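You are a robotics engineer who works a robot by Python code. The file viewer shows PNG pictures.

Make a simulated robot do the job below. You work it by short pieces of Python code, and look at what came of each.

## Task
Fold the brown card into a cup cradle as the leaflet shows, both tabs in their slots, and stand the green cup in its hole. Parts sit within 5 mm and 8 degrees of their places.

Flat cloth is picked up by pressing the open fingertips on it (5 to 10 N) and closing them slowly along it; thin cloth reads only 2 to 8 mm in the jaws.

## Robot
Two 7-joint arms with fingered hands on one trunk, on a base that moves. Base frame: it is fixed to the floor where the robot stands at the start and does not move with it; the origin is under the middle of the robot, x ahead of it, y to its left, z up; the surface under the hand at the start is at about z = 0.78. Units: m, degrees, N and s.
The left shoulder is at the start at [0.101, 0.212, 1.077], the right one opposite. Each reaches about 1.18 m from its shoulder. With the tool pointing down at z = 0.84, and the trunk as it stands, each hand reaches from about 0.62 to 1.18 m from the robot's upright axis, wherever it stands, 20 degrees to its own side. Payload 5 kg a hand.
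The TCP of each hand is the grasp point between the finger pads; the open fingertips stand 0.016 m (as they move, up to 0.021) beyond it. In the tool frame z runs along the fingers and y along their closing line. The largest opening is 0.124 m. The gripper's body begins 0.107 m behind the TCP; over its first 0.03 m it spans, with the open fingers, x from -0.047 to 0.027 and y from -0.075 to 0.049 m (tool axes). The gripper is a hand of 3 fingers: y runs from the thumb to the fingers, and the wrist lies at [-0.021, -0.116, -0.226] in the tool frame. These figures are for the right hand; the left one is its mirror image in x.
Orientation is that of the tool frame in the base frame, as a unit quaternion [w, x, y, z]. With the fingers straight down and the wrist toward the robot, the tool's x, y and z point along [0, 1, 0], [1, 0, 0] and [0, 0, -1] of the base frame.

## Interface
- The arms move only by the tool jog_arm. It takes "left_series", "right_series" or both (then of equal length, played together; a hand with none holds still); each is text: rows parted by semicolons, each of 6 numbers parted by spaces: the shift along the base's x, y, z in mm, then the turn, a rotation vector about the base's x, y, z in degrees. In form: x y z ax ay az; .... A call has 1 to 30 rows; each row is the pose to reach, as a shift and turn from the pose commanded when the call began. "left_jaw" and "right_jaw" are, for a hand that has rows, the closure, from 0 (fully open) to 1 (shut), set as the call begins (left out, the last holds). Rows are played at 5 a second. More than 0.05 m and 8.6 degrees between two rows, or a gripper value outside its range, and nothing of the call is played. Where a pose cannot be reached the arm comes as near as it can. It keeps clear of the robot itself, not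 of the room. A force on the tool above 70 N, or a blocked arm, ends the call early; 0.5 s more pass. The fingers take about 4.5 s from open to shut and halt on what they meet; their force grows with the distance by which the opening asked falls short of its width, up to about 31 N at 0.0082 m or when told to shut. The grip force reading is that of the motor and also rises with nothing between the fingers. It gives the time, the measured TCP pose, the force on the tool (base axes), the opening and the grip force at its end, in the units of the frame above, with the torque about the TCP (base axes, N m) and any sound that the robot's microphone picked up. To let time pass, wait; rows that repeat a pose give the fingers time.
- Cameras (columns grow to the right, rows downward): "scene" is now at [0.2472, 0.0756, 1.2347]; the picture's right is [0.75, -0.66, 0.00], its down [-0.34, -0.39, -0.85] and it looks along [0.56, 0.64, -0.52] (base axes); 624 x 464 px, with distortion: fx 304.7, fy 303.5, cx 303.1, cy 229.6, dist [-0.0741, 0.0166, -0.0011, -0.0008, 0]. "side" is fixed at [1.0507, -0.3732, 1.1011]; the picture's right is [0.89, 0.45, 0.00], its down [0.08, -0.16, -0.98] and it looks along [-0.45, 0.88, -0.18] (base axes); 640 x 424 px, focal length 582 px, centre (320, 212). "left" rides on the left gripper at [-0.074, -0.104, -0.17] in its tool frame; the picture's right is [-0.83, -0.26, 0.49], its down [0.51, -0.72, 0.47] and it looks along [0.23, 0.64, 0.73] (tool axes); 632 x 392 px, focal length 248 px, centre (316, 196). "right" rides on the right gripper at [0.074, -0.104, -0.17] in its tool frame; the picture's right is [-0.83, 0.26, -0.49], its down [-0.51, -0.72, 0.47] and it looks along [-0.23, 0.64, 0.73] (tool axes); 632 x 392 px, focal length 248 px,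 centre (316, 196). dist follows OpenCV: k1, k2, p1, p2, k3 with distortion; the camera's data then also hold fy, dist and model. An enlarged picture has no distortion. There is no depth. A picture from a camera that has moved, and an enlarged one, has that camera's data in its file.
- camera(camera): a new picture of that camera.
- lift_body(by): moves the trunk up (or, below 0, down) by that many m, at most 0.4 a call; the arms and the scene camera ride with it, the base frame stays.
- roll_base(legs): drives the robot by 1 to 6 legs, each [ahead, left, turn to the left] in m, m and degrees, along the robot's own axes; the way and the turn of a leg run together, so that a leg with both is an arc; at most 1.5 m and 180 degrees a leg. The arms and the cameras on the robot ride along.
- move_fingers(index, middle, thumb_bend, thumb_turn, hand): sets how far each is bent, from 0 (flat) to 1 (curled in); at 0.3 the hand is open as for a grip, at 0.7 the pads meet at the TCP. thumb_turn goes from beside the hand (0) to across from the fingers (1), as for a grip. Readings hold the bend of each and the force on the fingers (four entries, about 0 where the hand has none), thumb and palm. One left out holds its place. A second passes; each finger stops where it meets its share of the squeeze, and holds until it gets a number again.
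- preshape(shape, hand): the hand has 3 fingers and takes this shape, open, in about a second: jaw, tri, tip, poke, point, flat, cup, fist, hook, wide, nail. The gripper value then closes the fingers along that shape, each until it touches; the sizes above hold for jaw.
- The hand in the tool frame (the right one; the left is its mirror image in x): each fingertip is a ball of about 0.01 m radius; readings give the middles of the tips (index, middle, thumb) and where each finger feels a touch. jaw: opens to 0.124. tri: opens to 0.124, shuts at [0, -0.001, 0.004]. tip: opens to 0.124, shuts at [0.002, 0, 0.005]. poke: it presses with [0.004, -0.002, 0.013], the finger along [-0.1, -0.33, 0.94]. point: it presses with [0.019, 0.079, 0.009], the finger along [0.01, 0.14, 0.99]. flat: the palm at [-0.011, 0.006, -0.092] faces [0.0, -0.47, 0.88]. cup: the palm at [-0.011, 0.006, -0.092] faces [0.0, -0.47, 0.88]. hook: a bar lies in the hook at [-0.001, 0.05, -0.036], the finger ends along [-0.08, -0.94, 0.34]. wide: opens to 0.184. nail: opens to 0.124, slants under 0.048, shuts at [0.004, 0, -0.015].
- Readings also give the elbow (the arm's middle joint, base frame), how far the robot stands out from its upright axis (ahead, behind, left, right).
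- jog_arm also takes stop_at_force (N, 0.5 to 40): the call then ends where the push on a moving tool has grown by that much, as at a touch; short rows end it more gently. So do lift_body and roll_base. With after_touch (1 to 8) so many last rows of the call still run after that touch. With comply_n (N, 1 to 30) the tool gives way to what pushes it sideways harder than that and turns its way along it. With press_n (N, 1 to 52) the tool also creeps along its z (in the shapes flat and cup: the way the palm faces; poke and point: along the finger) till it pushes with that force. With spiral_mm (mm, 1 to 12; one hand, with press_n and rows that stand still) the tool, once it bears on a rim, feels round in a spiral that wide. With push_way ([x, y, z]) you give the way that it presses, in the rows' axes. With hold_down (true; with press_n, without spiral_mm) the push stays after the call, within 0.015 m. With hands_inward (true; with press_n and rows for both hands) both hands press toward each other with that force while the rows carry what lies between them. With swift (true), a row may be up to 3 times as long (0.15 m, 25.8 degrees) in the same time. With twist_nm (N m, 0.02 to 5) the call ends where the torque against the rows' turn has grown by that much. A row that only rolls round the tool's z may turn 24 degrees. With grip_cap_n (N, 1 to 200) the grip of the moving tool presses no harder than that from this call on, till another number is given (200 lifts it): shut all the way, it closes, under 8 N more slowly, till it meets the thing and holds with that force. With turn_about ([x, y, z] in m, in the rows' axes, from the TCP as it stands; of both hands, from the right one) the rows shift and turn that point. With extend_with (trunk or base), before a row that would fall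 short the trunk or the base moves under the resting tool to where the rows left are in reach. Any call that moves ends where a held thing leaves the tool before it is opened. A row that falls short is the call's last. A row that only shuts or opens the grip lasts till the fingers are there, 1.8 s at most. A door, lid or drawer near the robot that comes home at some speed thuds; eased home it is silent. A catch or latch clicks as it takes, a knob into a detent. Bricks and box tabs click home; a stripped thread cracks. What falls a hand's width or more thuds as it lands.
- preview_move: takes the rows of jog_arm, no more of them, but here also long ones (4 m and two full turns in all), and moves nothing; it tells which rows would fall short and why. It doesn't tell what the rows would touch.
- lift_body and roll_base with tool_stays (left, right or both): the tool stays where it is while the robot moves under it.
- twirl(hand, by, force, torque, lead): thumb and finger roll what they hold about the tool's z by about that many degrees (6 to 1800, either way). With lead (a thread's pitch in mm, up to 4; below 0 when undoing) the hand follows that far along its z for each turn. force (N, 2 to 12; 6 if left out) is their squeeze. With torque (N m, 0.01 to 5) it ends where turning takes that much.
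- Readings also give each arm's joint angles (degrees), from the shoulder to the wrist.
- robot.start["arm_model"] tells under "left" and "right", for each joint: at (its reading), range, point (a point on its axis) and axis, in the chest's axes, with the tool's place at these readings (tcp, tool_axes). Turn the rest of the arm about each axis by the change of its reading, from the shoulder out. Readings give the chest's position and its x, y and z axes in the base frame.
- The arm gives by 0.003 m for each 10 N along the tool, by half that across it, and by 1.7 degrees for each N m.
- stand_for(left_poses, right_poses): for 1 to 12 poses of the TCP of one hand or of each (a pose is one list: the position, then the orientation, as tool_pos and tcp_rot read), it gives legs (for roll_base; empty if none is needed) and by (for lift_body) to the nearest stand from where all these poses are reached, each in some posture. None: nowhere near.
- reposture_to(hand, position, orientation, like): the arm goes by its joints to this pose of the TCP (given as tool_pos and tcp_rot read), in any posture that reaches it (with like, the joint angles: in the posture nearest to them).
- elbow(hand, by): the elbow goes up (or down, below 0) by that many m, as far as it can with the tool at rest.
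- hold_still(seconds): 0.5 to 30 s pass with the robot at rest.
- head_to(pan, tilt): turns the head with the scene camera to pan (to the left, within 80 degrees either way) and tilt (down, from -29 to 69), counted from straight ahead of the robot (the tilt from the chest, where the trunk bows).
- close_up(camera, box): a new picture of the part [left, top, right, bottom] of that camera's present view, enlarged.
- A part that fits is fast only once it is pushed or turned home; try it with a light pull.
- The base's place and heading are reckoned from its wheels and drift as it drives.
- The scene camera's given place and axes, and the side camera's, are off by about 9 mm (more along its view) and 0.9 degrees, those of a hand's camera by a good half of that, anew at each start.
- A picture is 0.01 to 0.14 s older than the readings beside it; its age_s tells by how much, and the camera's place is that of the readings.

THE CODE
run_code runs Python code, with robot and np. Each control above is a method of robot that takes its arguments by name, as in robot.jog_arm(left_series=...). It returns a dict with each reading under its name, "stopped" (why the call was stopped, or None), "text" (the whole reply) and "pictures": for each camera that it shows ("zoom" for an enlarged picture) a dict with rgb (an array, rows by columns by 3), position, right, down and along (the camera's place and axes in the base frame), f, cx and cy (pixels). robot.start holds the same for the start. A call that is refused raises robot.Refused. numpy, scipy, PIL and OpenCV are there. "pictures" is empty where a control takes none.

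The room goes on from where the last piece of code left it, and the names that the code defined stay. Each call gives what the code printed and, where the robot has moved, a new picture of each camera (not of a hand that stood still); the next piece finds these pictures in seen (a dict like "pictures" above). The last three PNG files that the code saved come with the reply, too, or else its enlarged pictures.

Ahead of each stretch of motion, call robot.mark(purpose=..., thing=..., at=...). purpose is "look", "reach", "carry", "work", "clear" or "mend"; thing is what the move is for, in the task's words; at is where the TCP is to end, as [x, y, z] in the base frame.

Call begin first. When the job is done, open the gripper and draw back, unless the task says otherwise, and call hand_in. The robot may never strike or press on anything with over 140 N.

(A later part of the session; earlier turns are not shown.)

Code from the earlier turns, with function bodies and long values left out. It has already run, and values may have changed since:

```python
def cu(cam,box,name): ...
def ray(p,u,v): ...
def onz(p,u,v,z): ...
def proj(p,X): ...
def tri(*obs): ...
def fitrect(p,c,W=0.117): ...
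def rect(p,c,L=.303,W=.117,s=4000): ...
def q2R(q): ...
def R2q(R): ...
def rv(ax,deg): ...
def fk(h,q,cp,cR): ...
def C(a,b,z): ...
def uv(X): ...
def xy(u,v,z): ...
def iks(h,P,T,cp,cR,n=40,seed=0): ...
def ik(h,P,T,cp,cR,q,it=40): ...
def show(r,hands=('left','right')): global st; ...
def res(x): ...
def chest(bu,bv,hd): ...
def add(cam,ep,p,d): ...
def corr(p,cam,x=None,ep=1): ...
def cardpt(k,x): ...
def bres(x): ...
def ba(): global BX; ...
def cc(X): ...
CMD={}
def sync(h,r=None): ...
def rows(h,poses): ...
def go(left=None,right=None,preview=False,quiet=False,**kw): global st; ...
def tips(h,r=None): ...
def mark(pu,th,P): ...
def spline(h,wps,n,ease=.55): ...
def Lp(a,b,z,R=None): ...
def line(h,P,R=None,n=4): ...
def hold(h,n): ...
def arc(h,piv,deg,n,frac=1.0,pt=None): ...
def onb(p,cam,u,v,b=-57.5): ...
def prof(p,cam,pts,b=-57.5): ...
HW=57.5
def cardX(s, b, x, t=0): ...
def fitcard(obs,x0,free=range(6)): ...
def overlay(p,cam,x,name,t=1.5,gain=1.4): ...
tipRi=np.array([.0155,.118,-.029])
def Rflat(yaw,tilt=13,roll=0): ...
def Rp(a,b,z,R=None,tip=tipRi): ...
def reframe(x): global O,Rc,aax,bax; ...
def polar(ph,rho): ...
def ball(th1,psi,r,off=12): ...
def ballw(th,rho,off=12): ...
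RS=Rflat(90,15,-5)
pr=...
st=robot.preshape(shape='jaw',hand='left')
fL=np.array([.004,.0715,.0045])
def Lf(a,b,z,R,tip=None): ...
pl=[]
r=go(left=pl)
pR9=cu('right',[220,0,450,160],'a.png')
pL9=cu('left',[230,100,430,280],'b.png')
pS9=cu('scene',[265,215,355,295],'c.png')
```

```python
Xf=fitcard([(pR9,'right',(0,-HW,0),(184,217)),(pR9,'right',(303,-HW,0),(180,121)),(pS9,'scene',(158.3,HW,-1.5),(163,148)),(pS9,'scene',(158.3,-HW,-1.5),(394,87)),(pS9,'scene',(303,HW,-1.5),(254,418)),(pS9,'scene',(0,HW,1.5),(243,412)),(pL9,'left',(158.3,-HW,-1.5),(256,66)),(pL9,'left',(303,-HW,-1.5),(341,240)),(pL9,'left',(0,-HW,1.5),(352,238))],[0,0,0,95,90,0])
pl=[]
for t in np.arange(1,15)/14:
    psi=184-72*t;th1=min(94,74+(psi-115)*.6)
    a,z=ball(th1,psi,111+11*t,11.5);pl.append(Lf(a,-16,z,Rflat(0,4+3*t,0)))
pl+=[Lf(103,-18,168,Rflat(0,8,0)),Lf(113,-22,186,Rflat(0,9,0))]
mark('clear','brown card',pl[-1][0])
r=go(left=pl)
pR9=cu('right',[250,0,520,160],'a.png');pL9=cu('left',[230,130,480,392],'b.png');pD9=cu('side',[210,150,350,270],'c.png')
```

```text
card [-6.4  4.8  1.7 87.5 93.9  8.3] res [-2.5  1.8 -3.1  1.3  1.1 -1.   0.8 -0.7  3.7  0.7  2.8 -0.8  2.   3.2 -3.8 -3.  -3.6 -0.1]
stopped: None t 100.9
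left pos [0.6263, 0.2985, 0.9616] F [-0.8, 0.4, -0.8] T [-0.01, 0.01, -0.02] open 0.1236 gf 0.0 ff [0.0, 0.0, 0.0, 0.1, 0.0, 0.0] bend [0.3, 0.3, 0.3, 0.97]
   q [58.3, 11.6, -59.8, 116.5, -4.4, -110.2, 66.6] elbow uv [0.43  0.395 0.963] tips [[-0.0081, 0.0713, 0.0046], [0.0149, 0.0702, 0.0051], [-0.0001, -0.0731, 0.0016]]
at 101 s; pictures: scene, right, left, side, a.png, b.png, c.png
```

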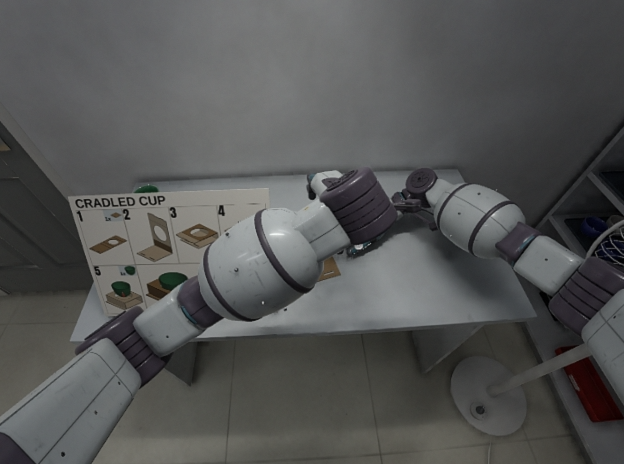

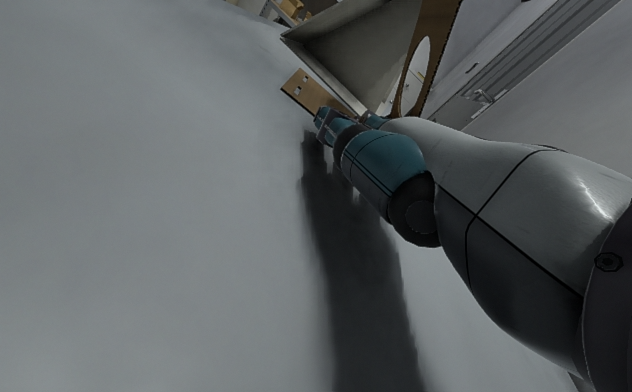

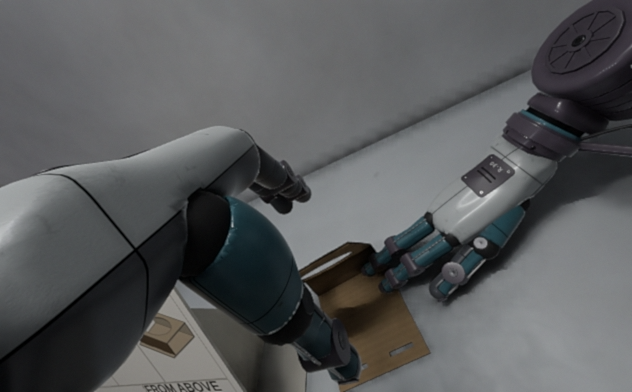

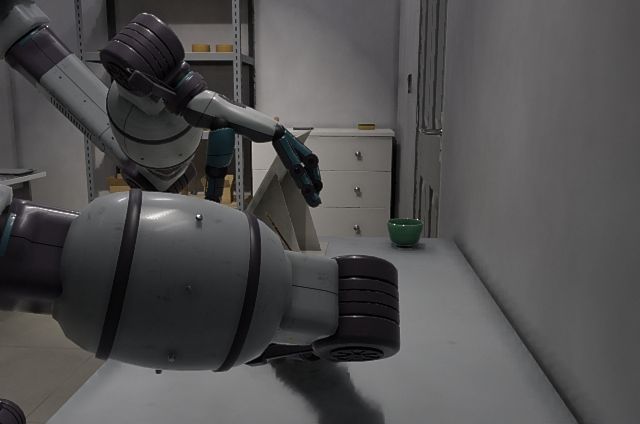

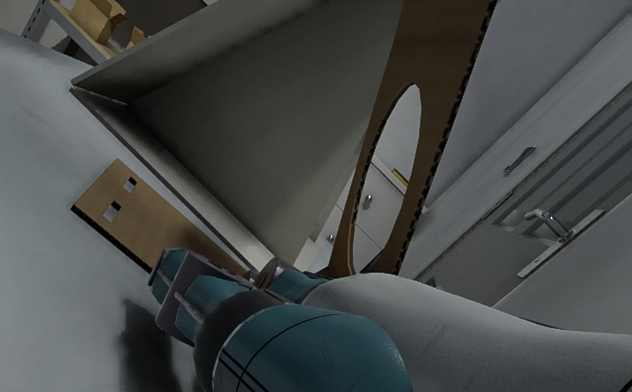

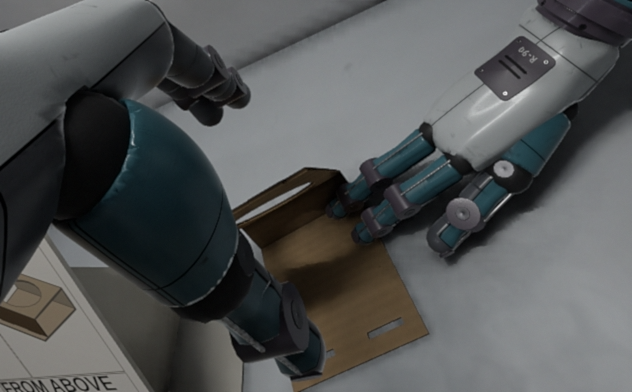

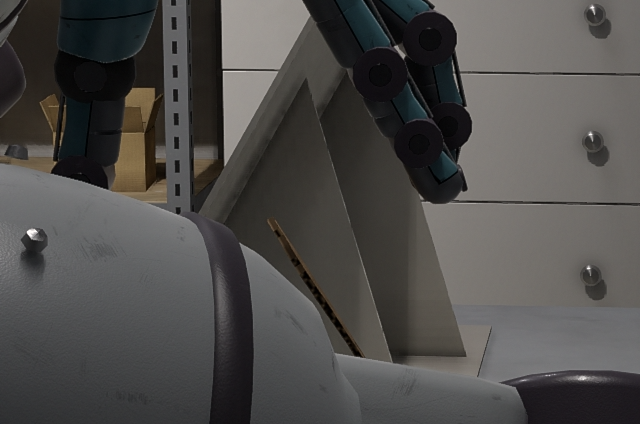

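```python
prof(pD9,'side',[(362,356),(277,235)]);prof(pR9,'right',[(398,270),(492,2)])
for p,cam,px in[(pR9,'right',(73,205)),(pR9,'right',(118,158)),(pL9,'left',(428,333))]:
    print(cc(onz(corr(p,cam),*px,.7825)))
pS9=cu('scene',[290,235,400,315],'c.png');pL9b=cu('left',[340,230,480,380],'b.png')
overlay(pS9,'scene',[0,0,0,74,46,3],'c.png');overlay(pL9b,'left',[0,0,0,74,46,3],'b.png')
for t in tips('right'): print(proj(corr(pL9b,'left'),t)*2)
print(st['robot x, y, heading'])
```

```text
pts [[76.7, 125.8], [44.6, 174.3]]
len [58.1] ang [123.5]
pts [[111.7, 67.7], [67.1, 139.1]]
len [84.1] ang [122.]
[ -3.7115 -53.1709   2.5   ]
[-6.3033 65.475   2.5   ]
[ -5.8473 -55.1581   2.5   ]
[512.0375 279.634 ]
[417.7201 195.8743]
[780.9475 295.287 ]
[0.0236, 0.1235, 24.6]
at 101 s; pictures: c.png, b.png
```

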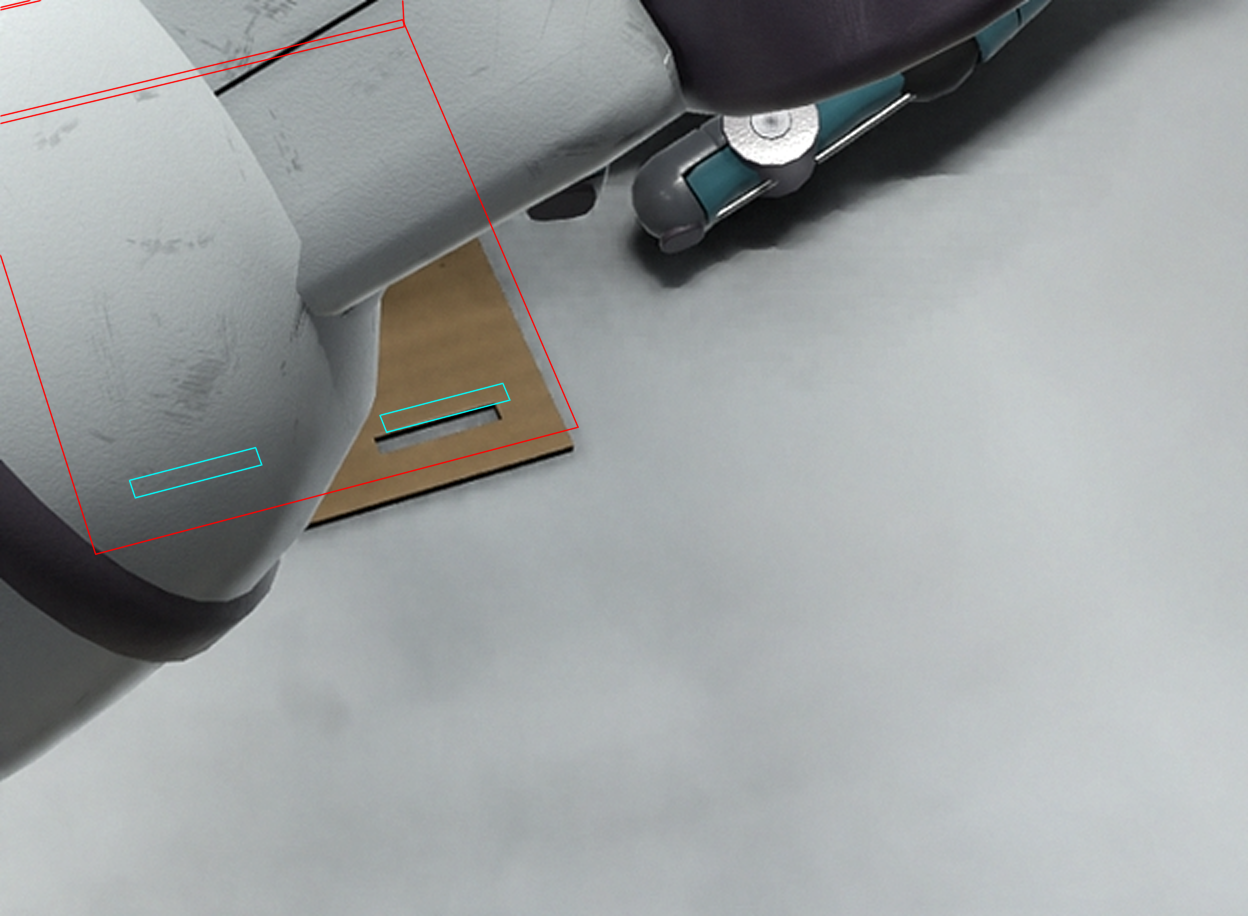

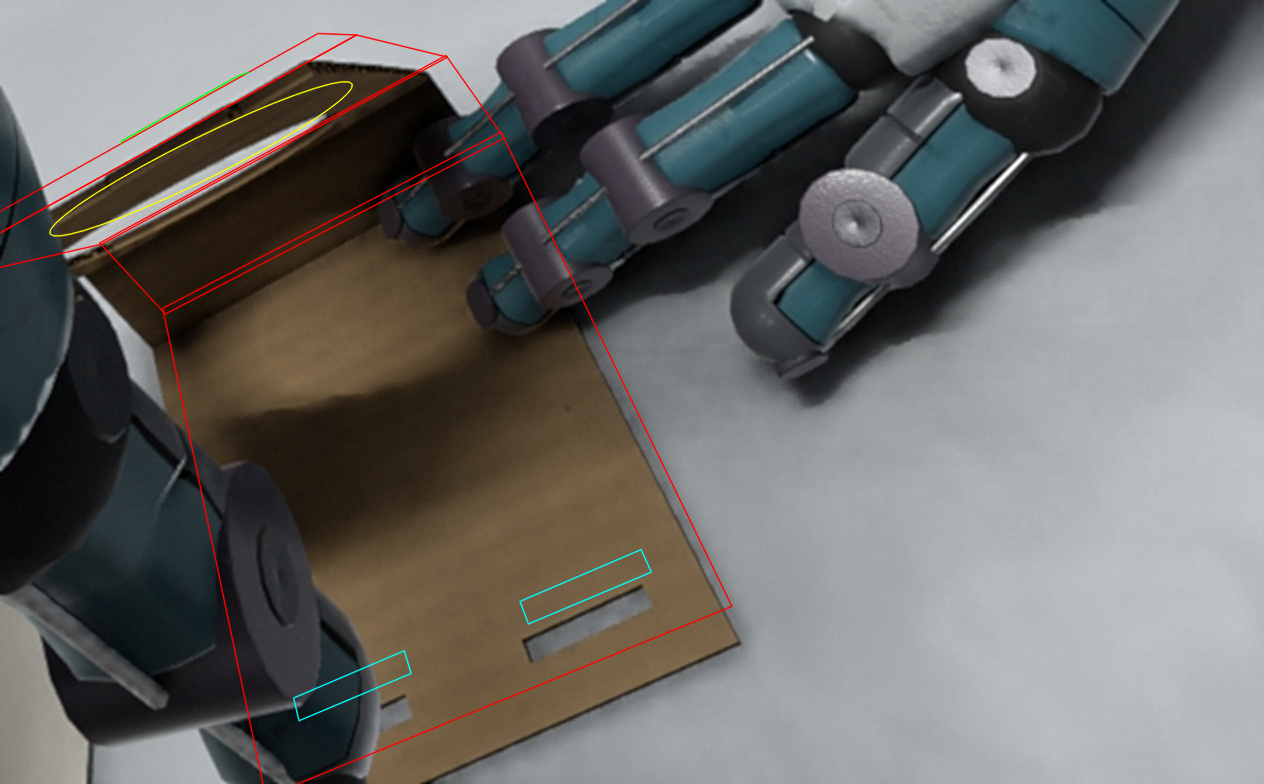

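```python
X=fitcard([(pS9,'scene',(0,-HW,1.5),(287,223)),(pS9,'scene',(16,-45,1.5),(248,203)),(pS9,'scene',(16,-15,1.5),(187,219)),(pL9b,'left',(0,-HW,1.5),(370,321)),(pL9b,'left',(16,-15,1.5),(261,320)),(pL9b,'left',(123.7,HW,1.5),(77,174)),(pL9b,'left',(158.3,HW,0),(37,135)),(pL9b,'left',(158.3,-HW,0),(214,36)),(pL9b,'left',(303,-HW,0),(154,32)),(pD9,'side',(303,-HW,0),(279,236))],[-6,4,1,76,46,3])
X=reframe(X)
RA=Rflat(90,8,-7);RA2=Rflat(90,5.5,-7)
p0=cc(CMD['right'][0]+CMD['right'][1]@tipRi);print(p0)
pr=spline('right',[Rp(p0[0],p0[1],16,Rflat(89,15,-5)),Rp(62,-36,22,Rflat(90,12,-6)),Rp(38,-22,17,RA),Rp(38,-22,-1.5,RA2)],16,.2)
tL=np.array([0,-.038,.006])
pl=spline('left',[Lf(40,-36,188,Rflat(0,10,0),tL),Lf(72,-40,182,Rflat(0,10,0),tL),Lf(78,-40,168,Rflat(0,10,0),tL)],16)
mark('reach','brown card',pl[-1][0])
r=go(left=pl,right=pr,left_jaw=.556)
print([cc(t) for t in tips('right')],[cc(t) for t in tips('left')])
pR9=cu('right',[250,0,520,160],'a.png');pL9=cu('left',[280,180,530,392],'b.png');pD9=cu('side',[220,130,380,270],'c.png')
```

```text
card [-7.6  6.1  1.9 73.  48.1  0. ] res [ 1.1  1.1  1.4  0.5  1.3  1.6 -2.8 -1.7 -0.2 -0.2 -2.1 -1.9  9.3  4.3  1.8  4.6 -2.7  1.   9.9 18.6]
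[ 86.6075 -46.9395  -3.    ]
stopped: None t 104.6
left pos [0.6857, 0.331, 0.9626] F [-0.2, 0.5, 1.3] T [0.01, -0.01, 0.02] open 0.0546 gf 0.1 ff [0.1, 0.0, 0.0, 0.0, 0.0, 0.0] bend [0.53, 0.52, 0.53, 1.0]
   q [60.9, 10.9, -57.3, 108.4, -3.6, -104.7, 66.0] elbow uv [0.441 0.386 0.98 ] tips [[-0.0083, 0.0376, 0.0051], [0.0162, 0.0366, 0.0046], [0.0001, -0.0392, 0.0044]]
right pos [0.6997, 0.2194, 0.7442] F [1.4, -2.3, 10.2] T [0.98, 0.84, 0.03] open 0.0 gf 0.1 ff [5.1, 4.5, 0.0, 0.0, 0.0, 0.0] bend [0.0, 0.0, 0.7, 0.0]
   q [60.4, 45.4, -60.5, 81.7, 104.9, -63.8, -90.9] elbow uv [ 0.386 -0.415  1.066] tips [[0.0162, 0.1214, -0.0333], [-0.0143, 0.1345, -0.0281], [0.0509, 0.0685, -0.0589]]
   right_touch [[0.017, 0.1197, -0.0263], [-0.0137, 0.133, -0.02], None]
[array([ 37.0268, -21.6194,  11.0003]), array([67.7348, -7.9898, 11.3903]), array([  0.2427, -77.4033,  24.8906])] [array([154.0841, -49.0396, 184.6955]), array([153.041 , -24.538 , 184.9883]), array([ 78.5452, -40.542 , 170.8764])]
at 105 s; pictures: scene, right, left, side, a.png, b.png, c.png
```

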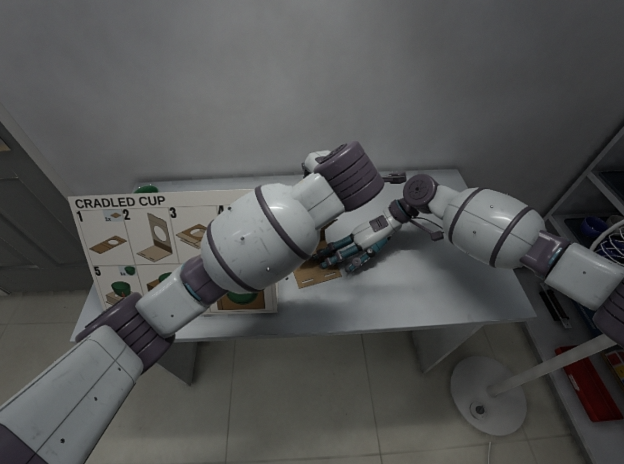

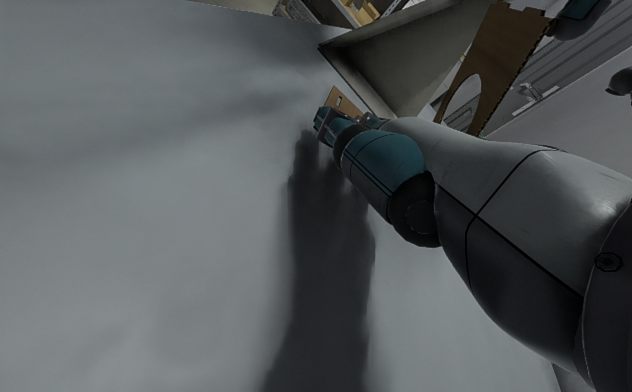

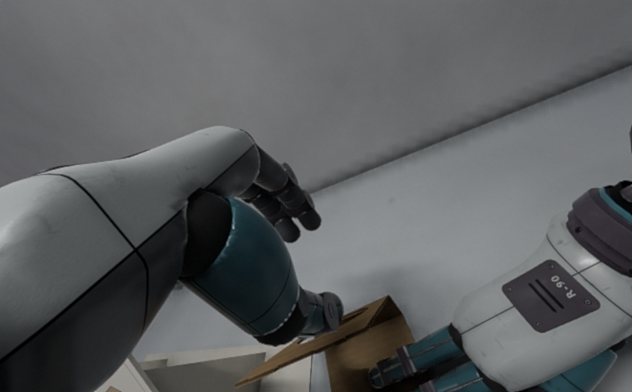

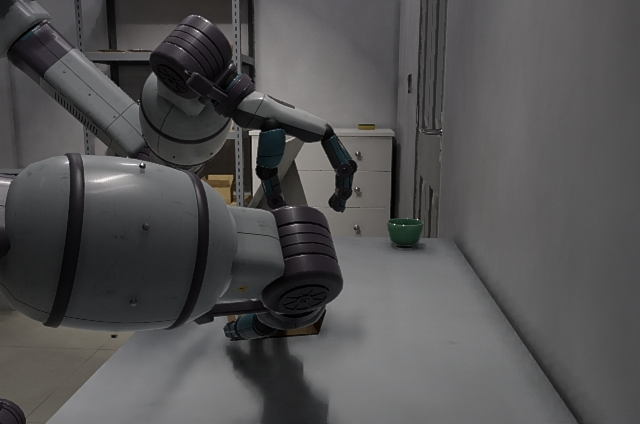

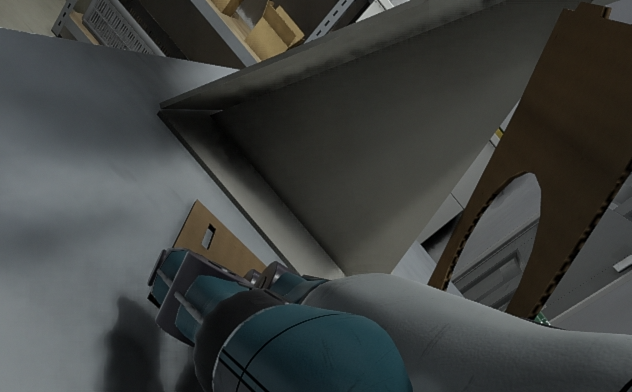

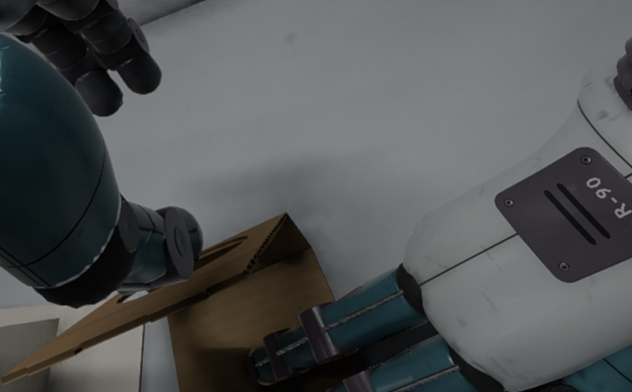

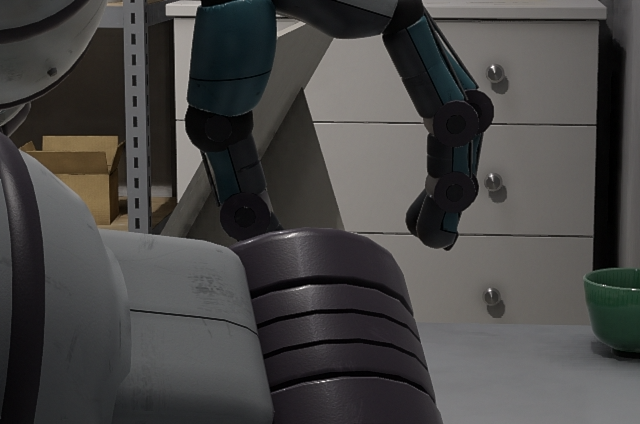

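```python
pRb=cu('right',[480,0,632,100],'a.png');pDb=cu('side',[220,290,340,350],'b.png');pSb=cu('scene',[285,235,385,300],'c.png')
print(proj(corr(pRb,'right'),tips('left')[2]))
```

```text
[398.3695 103.0102]
at 105 s; pictures: a.png, b.png, c.png
```

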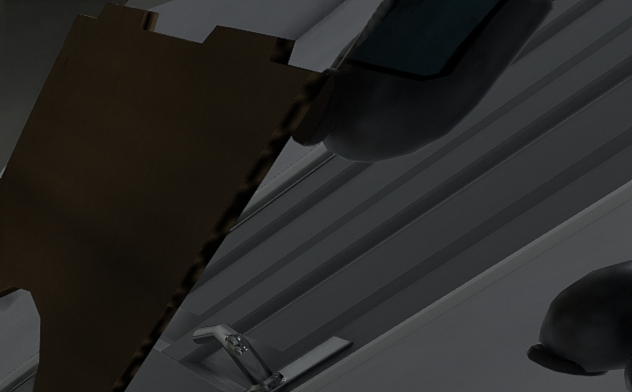

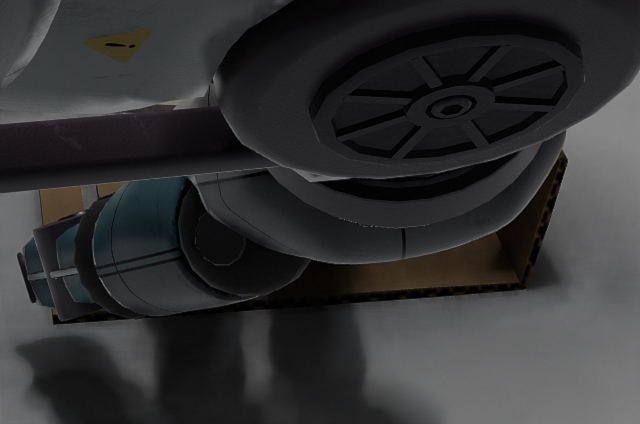

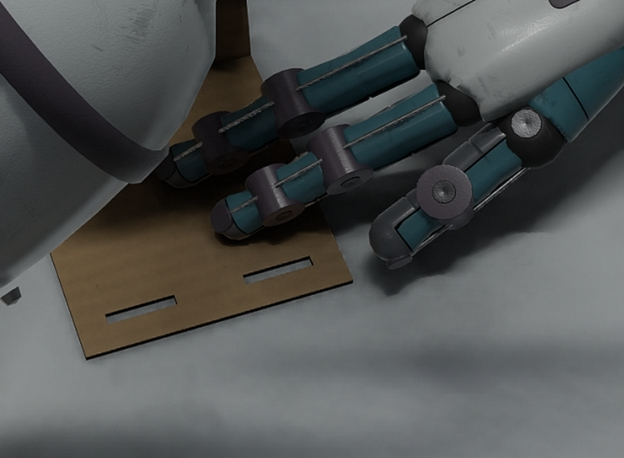

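```python
X=fitcard([(pSb,'scene',(0,-HW,1.5),(352.5,280)),(pSb,'scene',(0,HW,1.5),(85.5,357)),(pSb,'scene',(16,-45,1.5),(310.5,257)),(pSb,'scene',(16,45,1.5),(105,314.5)),(pSb,'scene',(122.5,-HW,1.5),(250,55)),
(pDb,'side',(0,-HW,-1.5),(54,325)),(pDb,'side',(123.7,-HW,0),(523,285)),(pDb,'side',(158.3,-HW,0),(563,163)),(pRb,'right',(303,-HW,1.5),(319,72)),(pRb,'right',(303,HW,1.5),(78,14)),(pL9,'left',(158.3,-HW,-1.5),(287,211)),(pL9,'left',(303,-HW,-1.5),(244,272)),(pL9,'left',(303,HW,-1.5),(2,378))],[0,0,0,76,46,3])
prof(pDb,'side',[(54,321),(523,285),(563,163)])
print('thumb IP',onb(pD9,'side',245,215,-53),'MCP',onb(pD9,'side',219,124,-45),'tip',cc(tips('left')[2]),'free end',cc(cardX(303,-40,X)))
print('index DIP',onb(pD9,'side',456,193,-59),'PIP',onb(pD9,'side',455,124,-59))
```

```text
card [-2.3 -3.9 -0.2 77.8 42.3 -0.4] res [ 3.3 -2.2  4.2 -1.7  3.  -2.4  3.1 -1.4  2.2 -1.5  2.1  2.3  2.5  2.  -1.5  1.7 -8.9 -1.5 -2.1 -5.1  3.1  4.8 -1.5 -7.  -2.2 -4.4]
pts [[-4.1, 1.2], [119.7, 1.3], [130.5, 34.7]]
len [123.8  35.1] ang [ 0.  72.1]
thumb IP [ 61.4497 193.6387] MCP [ 51.3144 233.679 ] tip [ 78.5452 -40.542  170.8764] free end [ 56.1687 -43.6426 160.134 ]
index DIP [156.6561 201.7414] PIP [155.8879 233.0782]
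at 105 s; pictures: none, as the robot has not moved
```

```python
X=reframe([-3.5,-3,0,75,46,0])
tL=np.array([0,-.039,.0045])
pl=[Lf(76,-38,162,Rflat(0,10,0),tL)]
for t in np.arange(0,15)/14:
    a,z=ball(75+30*t,122+45*t,135-1*t,13);pl.append(Lf(a,-38,z,Rflat(0,10+12*t,0),tL))
print(a,z)
mark('work','brown card',pl[-1][0])
r=go(left=pl);show(r,['right'])
print([cc(t) for t in tips('right')],[cc(t) for t in tips('left')])
pR9=cu('right',[280,20,480,160],'a.png');pL9=cu('left',[260,200,460,392],'b.png');pD9=cu('side',[220,290,340,350],'c.png')
```

```text
-12.896363935298465 77.23128571388774
stopped: None t 108.4
left pos [0.6102, 0.27, 0.8799] F [-0.1, 0.4, 3.6] T [-0.1, 0.1, -0.01] open 0.055 gf 0.0 ff [0.0, 0.0, 0.0, 0.0, 3.2, 0.0] bend [0.53, 0.52, 0.52, 1.0]
   q [52.6, 12.9, -72.1, 113.2, -24.0, -103.7, 76.2] elbow uv [0.383 0.403 0.93 ] tips [[-0.0083, 0.0376, 0.0051], [0.0162, 0.0366, 0.0046], [0.0001, -0.0392, 0.0044]]
   left_touch [None, None, [-0.0053, -0.0454, 0.0165]]
stopped: None t 108.4
right pos [0.6992, 0.2204, 0.7432] F [-0.5, 0.4, 8.2] T [1.31, 1.16, 0.0] open 0.0 gf 0.0 ff [6.3, 21.4, 0.1, 0.0, 0.1, 0.0] bend [0.0, 0.0, 0.7, 0.0]
   q [60.1, 45.4, -60.1, 81.4, 105.9, -63.9, -91.4] elbow uv [ 0.385 -0.418  1.063] tips [[0.0157, 0.1181, -0.031], [-0.0152, 0.1319, -0.0254], [0.0509, 0.0685, -0.0589]]
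   right_touch [[0.0169, 0.1185, -0.0239], [-0.0133, 0.1309, -0.0179], None]
[array([ 42.1726, -21.0436,   9.0341]), array([73.3939, -6.8411,  9.3938]), array([  4.2684, -73.8965,  24.7649])] [array([ 59.3309, -48.0741, 109.6574]), array([ 58.1913, -23.5761, 109.8786]), array([-11.7971, -39.5717,  80.7125])]
at 109 s; pictures: scene, right, left, side, a.png, b.png, c.png
```

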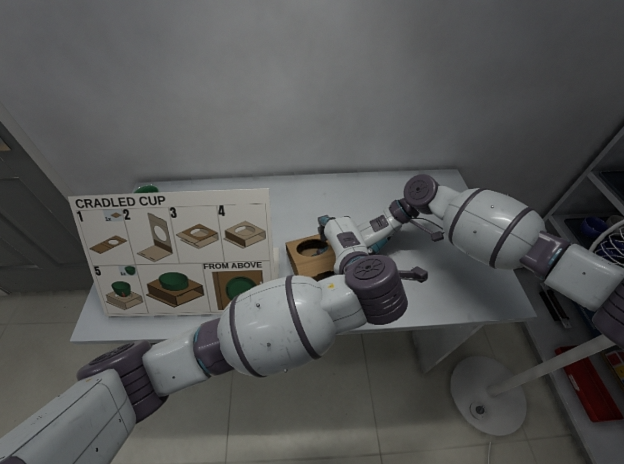

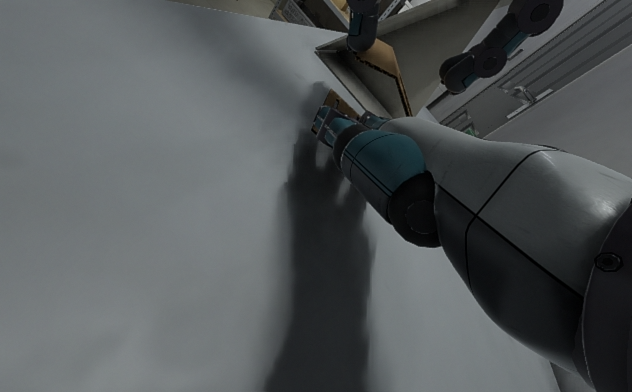

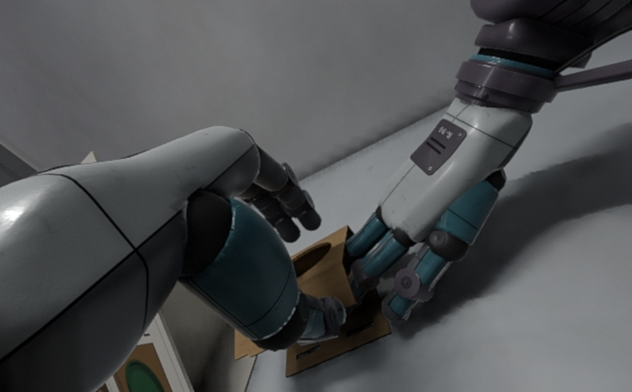

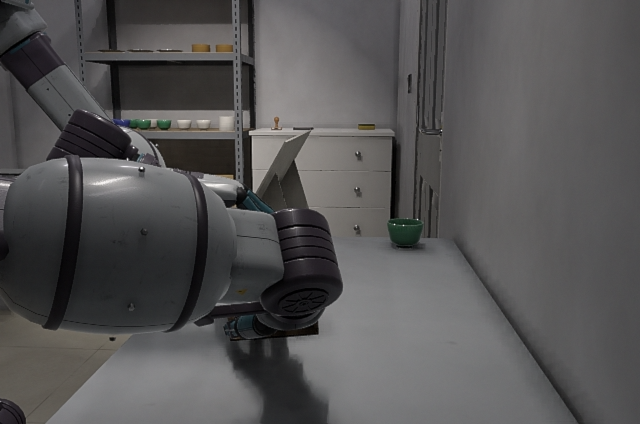

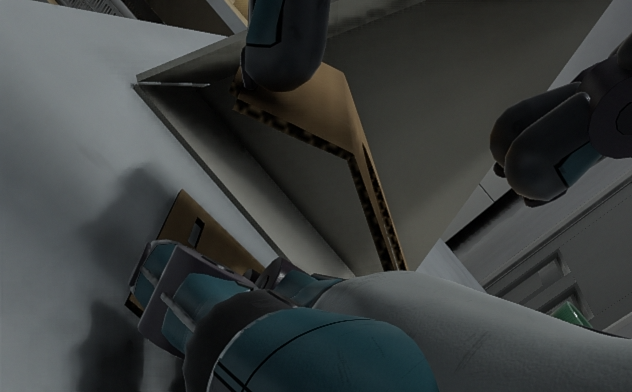

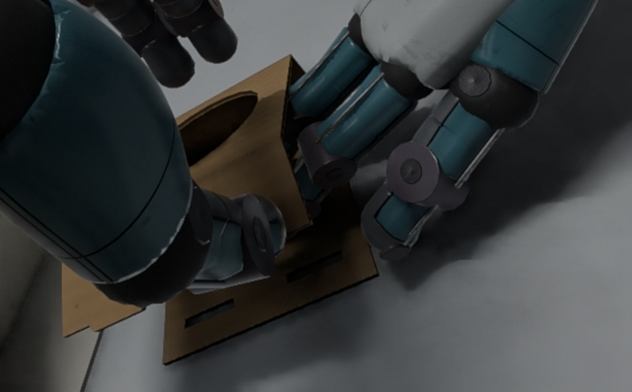

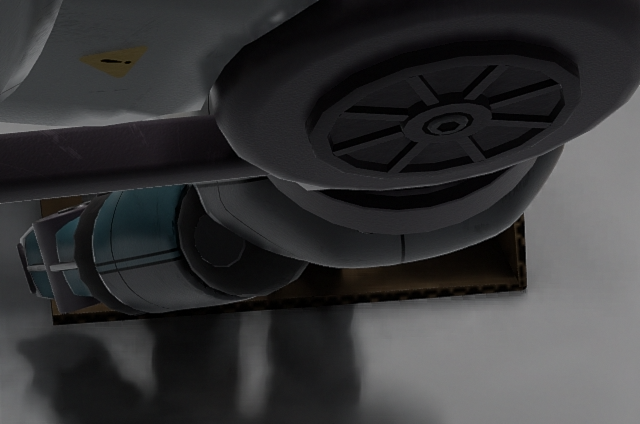

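```python
prof(pR9,'right',[(393,265),(353,157),(236,104)])
prof(pD9,'side',[(54,321),(523,285),(519,220)])
def touch(h,i): return cc(np.array(st[h+'_tool_pos'])+q2R(st[h+'_tcp_rot'])@np.array(st[h+'_touch'][i]))
print('touch',touch('left',2),proj(corr(pR9,'right'),tips('left')[2]))
Xs=fitcard([(pR9,'right',(269.5,-HW,0),(353,157)),(pR9,'right',(303,-HW,0),(236,104)),(pR9,'right',(269.5,HW,-1.5),(343,73)),(pR9,'right',(0,HW,1.5),(181,189)),(pD9,'side',(0,-HW,-1.5),(54,325)),(pD9,'side',(123.7,-HW,0),(523,285)),(pL9,'left',(158.3,-HW,-1.5),(291,54)),(pL9,'left',(303,-HW,-1.5),(305,229)),(pL9,'left',(303,HW,-1.5),(63,336)),(pL9,'left',(0,HW,1.5),(164,362)),(pL9,'left',(0,-HW,1.5),(378,274))],[0,0,0,93,65,25])
overlay(pR9,'right',Xs,'a.png',t=0);overlay(pL9,'left',Xs,'b.png',t=0)
print([cc(cardX(s,-40,Xs)) for s in(158.3,269.5,303)])
```

```text
pts [[49.1, 66.7], [17.6, 78.1], [-14.9, 66.4]]
len [33.5 34.5] ang [ 160.1 -160.1]
pts [[-0.7, 2.5], [122.6, 2.5], [121.5, 20.8]]
len [123.3  18.3] ang [ 0.  93.4]
touch [-12.8414 -44.892   67.1252] [286.5394  53.0762]
card [-1.4 -0.4 -1.  93.5 64.5 42.5] res [ -9.7  -4.3  -4.1  -0.1   0.1  -1.7  -1.4  -4.5  -2.2   1.5  -1.6   2.1   1.1  -0.1   3.7 -11.9  -0.2  -3.4  -5.1  -1.1  -7.2  -1.1]
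[array([119.4468, -40.3079,  35.5342]), array([ 16.359 , -38.5043,  77.1888]), array([-15.013 , -37.9555,  65.4523])]
at 109 s; pictures: a.png, b.png
```

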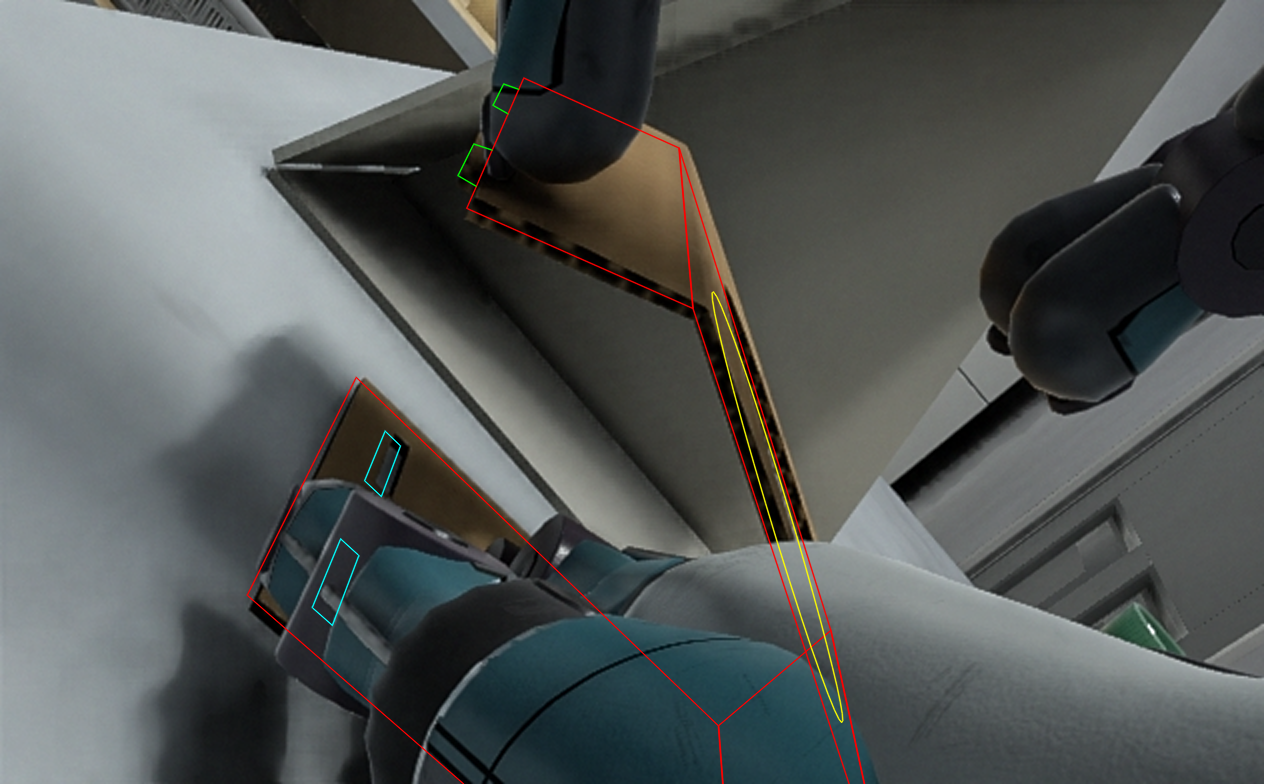

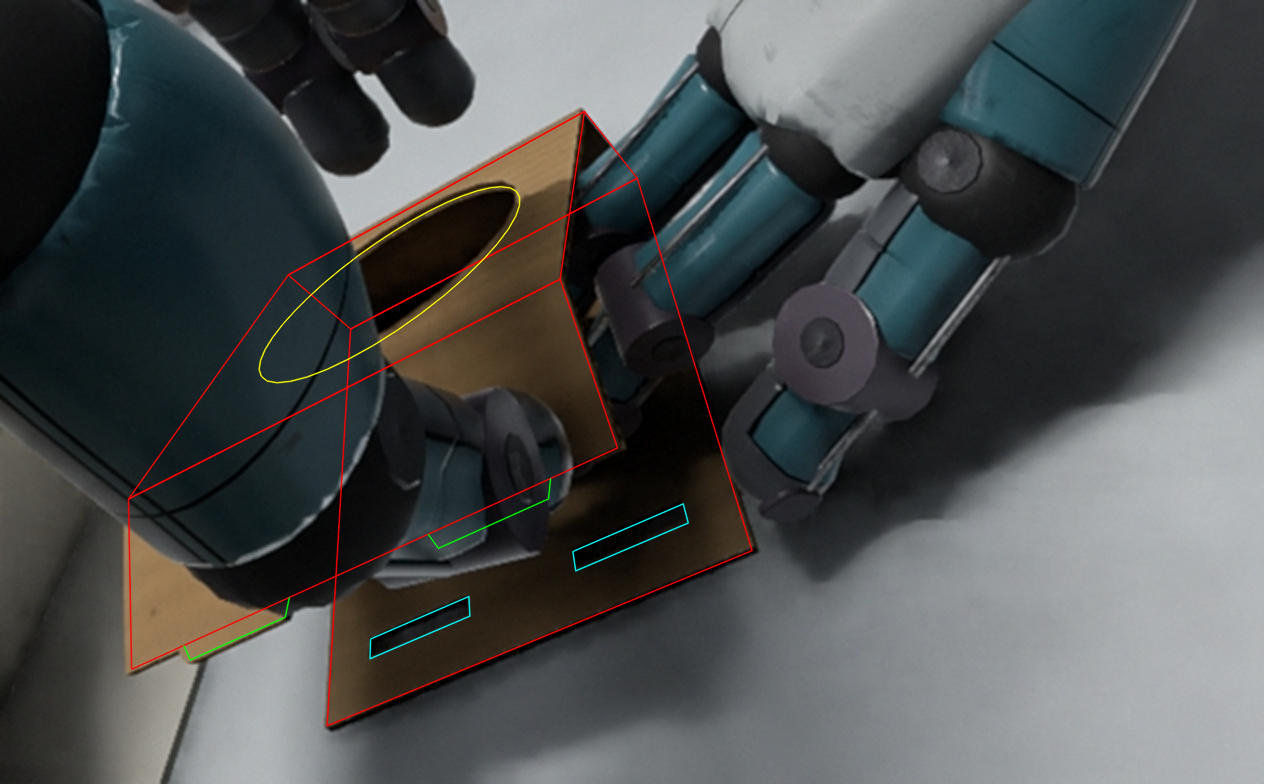

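```python
def around(K,chi,e,off):
    c=np.radians(chi);return K[0]+e*np.cos(c)+off*np.sin(c),K[1]+e*np.sin(c)-off*np.cos(c)
pl=[]
for t in np.arange(1,13)/12:
    a,z=around((17+1.5*t,77.5),200.5+63*t,26.5-4.5*min(1,t*1.6),10.3-.5*t);pl.append(Lf(a,-38,z,Rflat(0,22+13*t,0),tL))
print(a,z)
mark('work','brown card',pl[-1][0])
r=go(left=pl);show(r,['right'])
print([cc(t) for t in tips('right')],[cc(t) for t in tips('left')]);print(touch('left',2))
pR9=cu('right',[280,20,480,160],'a.png');pL9=cu('left',[240,200,440,392],'b.png');pD9=cu('side',[220,290,340,350],'c.png')
```

```text
6.272525111475492 56.750810670040565
stopped: None t 111.6
left pos [0.6194, 0.2786, 0.8651] F [-1.9, -2.2, 1.9] T [-0.08, 0.1, 0.04] open 0.0524 gf 0.0 ff [0.0, 0.0, 0.1, 0.1, 3.3, 0.0] bend [0.53, 0.52, 0.55, 1.0]
   q [52.7, 14.3, -78.9, 109.4, -37.2, -100.2, 82.0] elbow uv [0.381 0.412 0.93 ] tips [[-0.0083, 0.0376, 0.0051], [0.0162, 0.0366, 0.0046], [0.0001, -0.038, 0.0037]]
   left_touch [None, None, [0.0008, -0.0385, 0.0134]]
stopped: None t 111.6
right pos [0.6992, 0.2202, 0.7471] F [-0.2, 0.9, 12.0] T [1.22, 0.89, 0.02] open 0.119 gf 0.1 ff [3.3, 11.0, 0.0, 0.0, 0.1, 0.0] bend [0.0, 0.0, 0.7, 0.0]
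   q [60.2, 45.5, -60.1, 81.8, 105.6, -63.7, -91.2] elbow uv [ 0.385 -0.418  1.062] tips [[0.0156, 0.1183, -0.03], [-0.015, 0.1315, -0.0244], [0.0509, 0.0685, -0.0589]]
   right_touch [[0.0174, 0.1171, -0.0222], [-0.014, 0.1304, -0.0165], None]
[array([ 41.8195, -20.7241,  11.4484]), array([72.7212, -7.0521, 11.7928]), array([  3.7083, -73.9294,  28.124 ])] [array([ 68.7928, -46.8713, 102.7587]), array([ 67.6228, -22.3738, 102.7005]), array([  6.4299, -38.4359,  60.0083])]
[ 11.6575 -37.6831  51.8269]
at 112 s; pictures: scene, left, side, a.png, b.png, c.png
```

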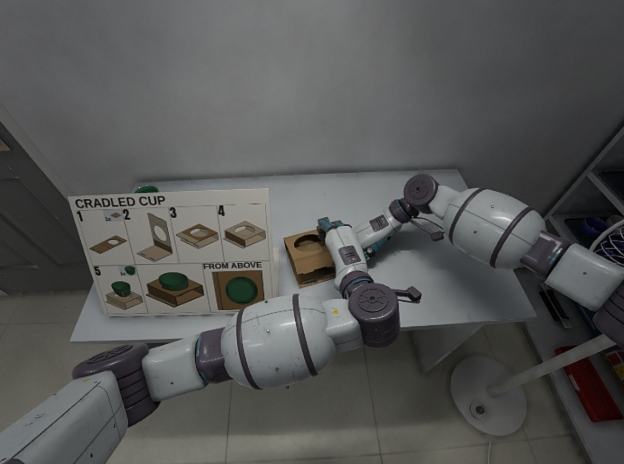

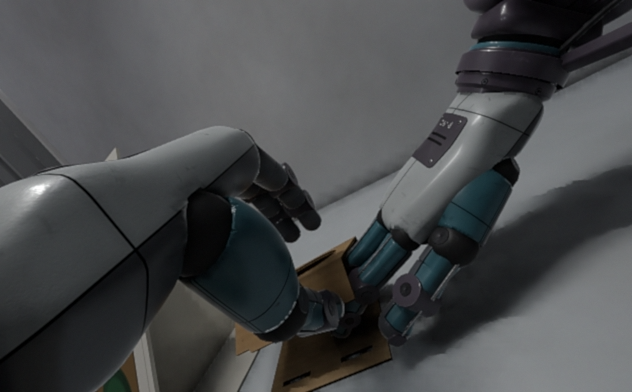

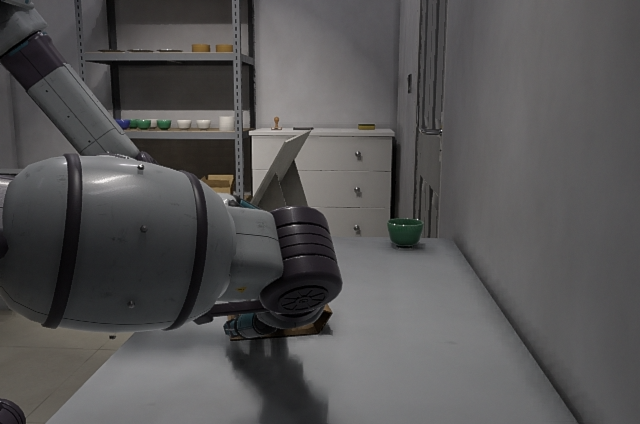

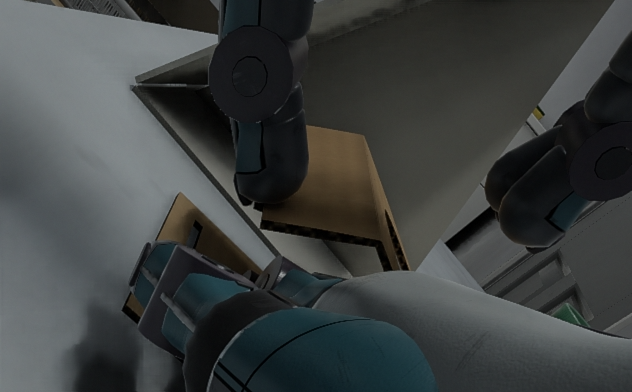

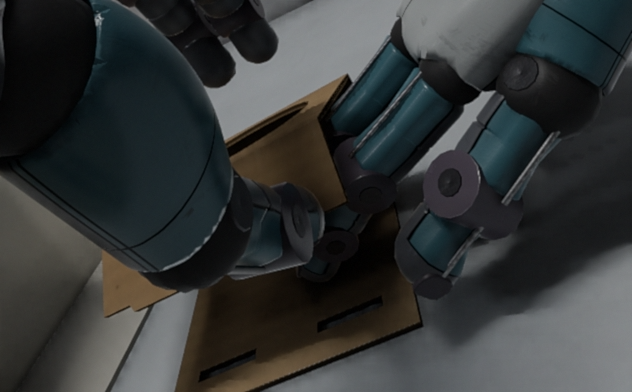

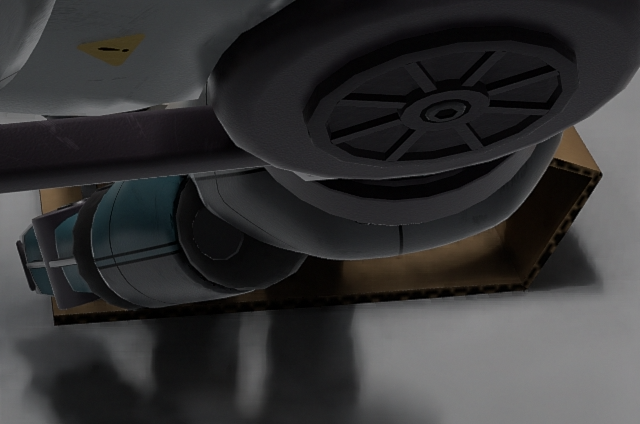

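```python
prof(pR9,'right',[(388,269),(381,244),(261,224)])
prof(pD9,'side',[(54,321),(525,285),(598,175)])
Xs=fitcard([(pR9,'right',(269.5,-HW,0),(381,244)),(pR9,'right',(303,-HW,0),(261,224)),(pR9,'right',(269.5,HW,-1.5),(363,135)),(pR9,'right',(0,HW,1.5),(178,192)),(pD9,'side',(0,-HW,-1.5),(54,325)),(pD9,'side',(123.7,-HW,0),(525,285)),(pD9,'side',(158.3,-HW,0),(598,175)),(pL9,'left',(158.3,-HW,-1.5),(346,74)),(pL9,'left',(303,-HW,-1.5),(344,204)),(pL9,'left',(303,HW,-1.5),(105,316)),(pL9,'left',(0,-HW,1.5),(422,324))],[0,0,0,56,100,58])
print([cc(cardX(s,-40,Xs)) for s in(158.3,269.5,303,306)])
pS9=cu('scene',[270,210,380,300],'c.png');pRb=cu('right',[320,0,520,160],'b.png')
```

```text
pts [[49.6, 67.3], [42.2, 70.6], [13.5, 51.1]]
len [ 8.  34.7] ang [ 156.3 -145.9]
pts [[-0.7, 2.5], [123.2, 2.5], [142.9, 31.8]]
len [123.9  35.3] ang [ 0.  56.1]
card [ -0.6  -0.4  -0.4  53.1 105.2  58.2] res [-11.   -4.6  -6.1   3.3  -3.   -2.3  -4.2  -4.9  -0.4   2.1  -0.6   2.    0.7   3.8   6.5   5.1  -0.  -12.   -1.9  -5.2  -9.2  -6.1]
[array([143.5616, -40.5459,  28.6851]), array([ 40.1799, -39.8038,  69.6376]), array([ 13.2962, -39.6108,  49.6507]), array([ 10.8887, -39.5935,  47.8608])]
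at 112 s; pictures: c.png, b.png
```

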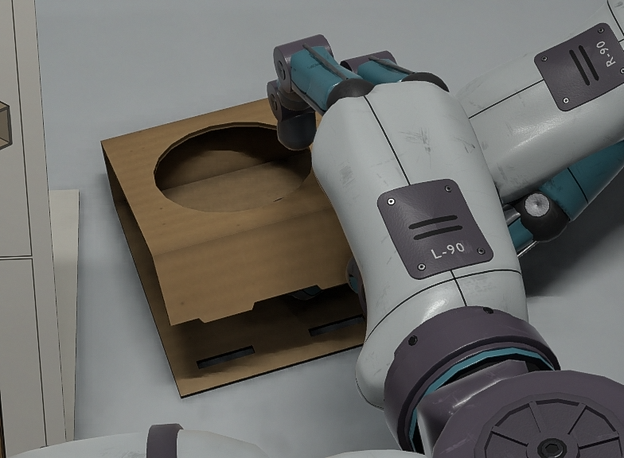

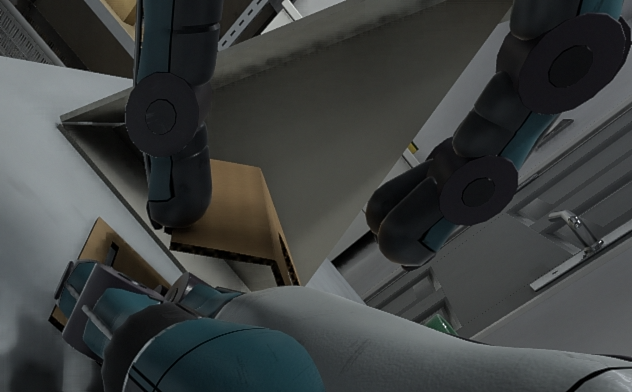

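```python
pl=spline('left',[Lf(-1,-38,64,Rflat(0,29,0),tL),Lf(-5,-37,75,Rflat(0,22,0),tL),Lf(-5,-32,86,Rflat(0,15,0),tL)],10,.3)
mark('mend','brown card',pl[-1][0])
r=go(left=pl);show(r,['right'])
print([cc(t) for t in tips('right')],[cc(t) for t in tips('left')])
pR9=cu('right',[280,0,510,160],'a.png');pL9=cu('left',[240,200,440,392],'b.png');pD9=cu('side',[220,290,340,350],'c.png')
```

```text
stopped: None t 114.1
left pos [0.614, 0.2815, 0.8821] F [-0.9, -0.5, 0.4] T [-0.02, 0.03, 0.0] open 0.0552 gf 0.1 ff [0.0, 0.1, 0.1, 0.1, 1.1, 0.0] bend [0.53, 0.52, 0.52, 1.0]
   q [53.2, 13.0, -67.8, 113.4, -15.9, -104.4, 74.0] elbow uv [0.388 0.403 0.938] tips [[-0.0083, 0.0376, 0.0051], [0.0162, 0.0366, 0.0046], [0.0, -0.0388, 0.0038]]
   left_touch [None, None, [0.0056, -0.0416, 0.0141]]
stopped: None t 114.1
right pos [0.6996, 0.22, 0.7472] F [-1.0, -0.7, 13.0] T [1.25, 0.96, 0.03] open 0.0 gf 0.0 ff [4.7, 8.0, 0.1, 0.1, 0.1, 0.0] bend [0.0, 0.0, 0.7, 0.0]
   q [60.2, 45.5, -60.2, 81.7, 105.6, -63.8, -91.2] elbow uv [ 0.385 -0.418  1.065] tips [[0.0157, 0.1194, -0.0298], [-0.015, 0.1315, -0.0244], [0.0509, 0.0685, -0.0589]]
   right_touch [[0.0167, 0.1172, -0.023], [-0.0138, 0.1301, -0.0161], None]
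[array([ 41.9266, -20.0091,  11.4966]), array([72.9153, -7.455 , 11.8928]), array([  3.9024, -74.3323,  28.224 ])] [array([ 70.2827, -41.2603, 107.4214]), array([ 69.1414, -16.7649, 107.8374]), array([ -3.567 , -32.9212,  87.8197])]
at 114 s; pictures: scene, right, left, side, a.png, b.png, c.png
```

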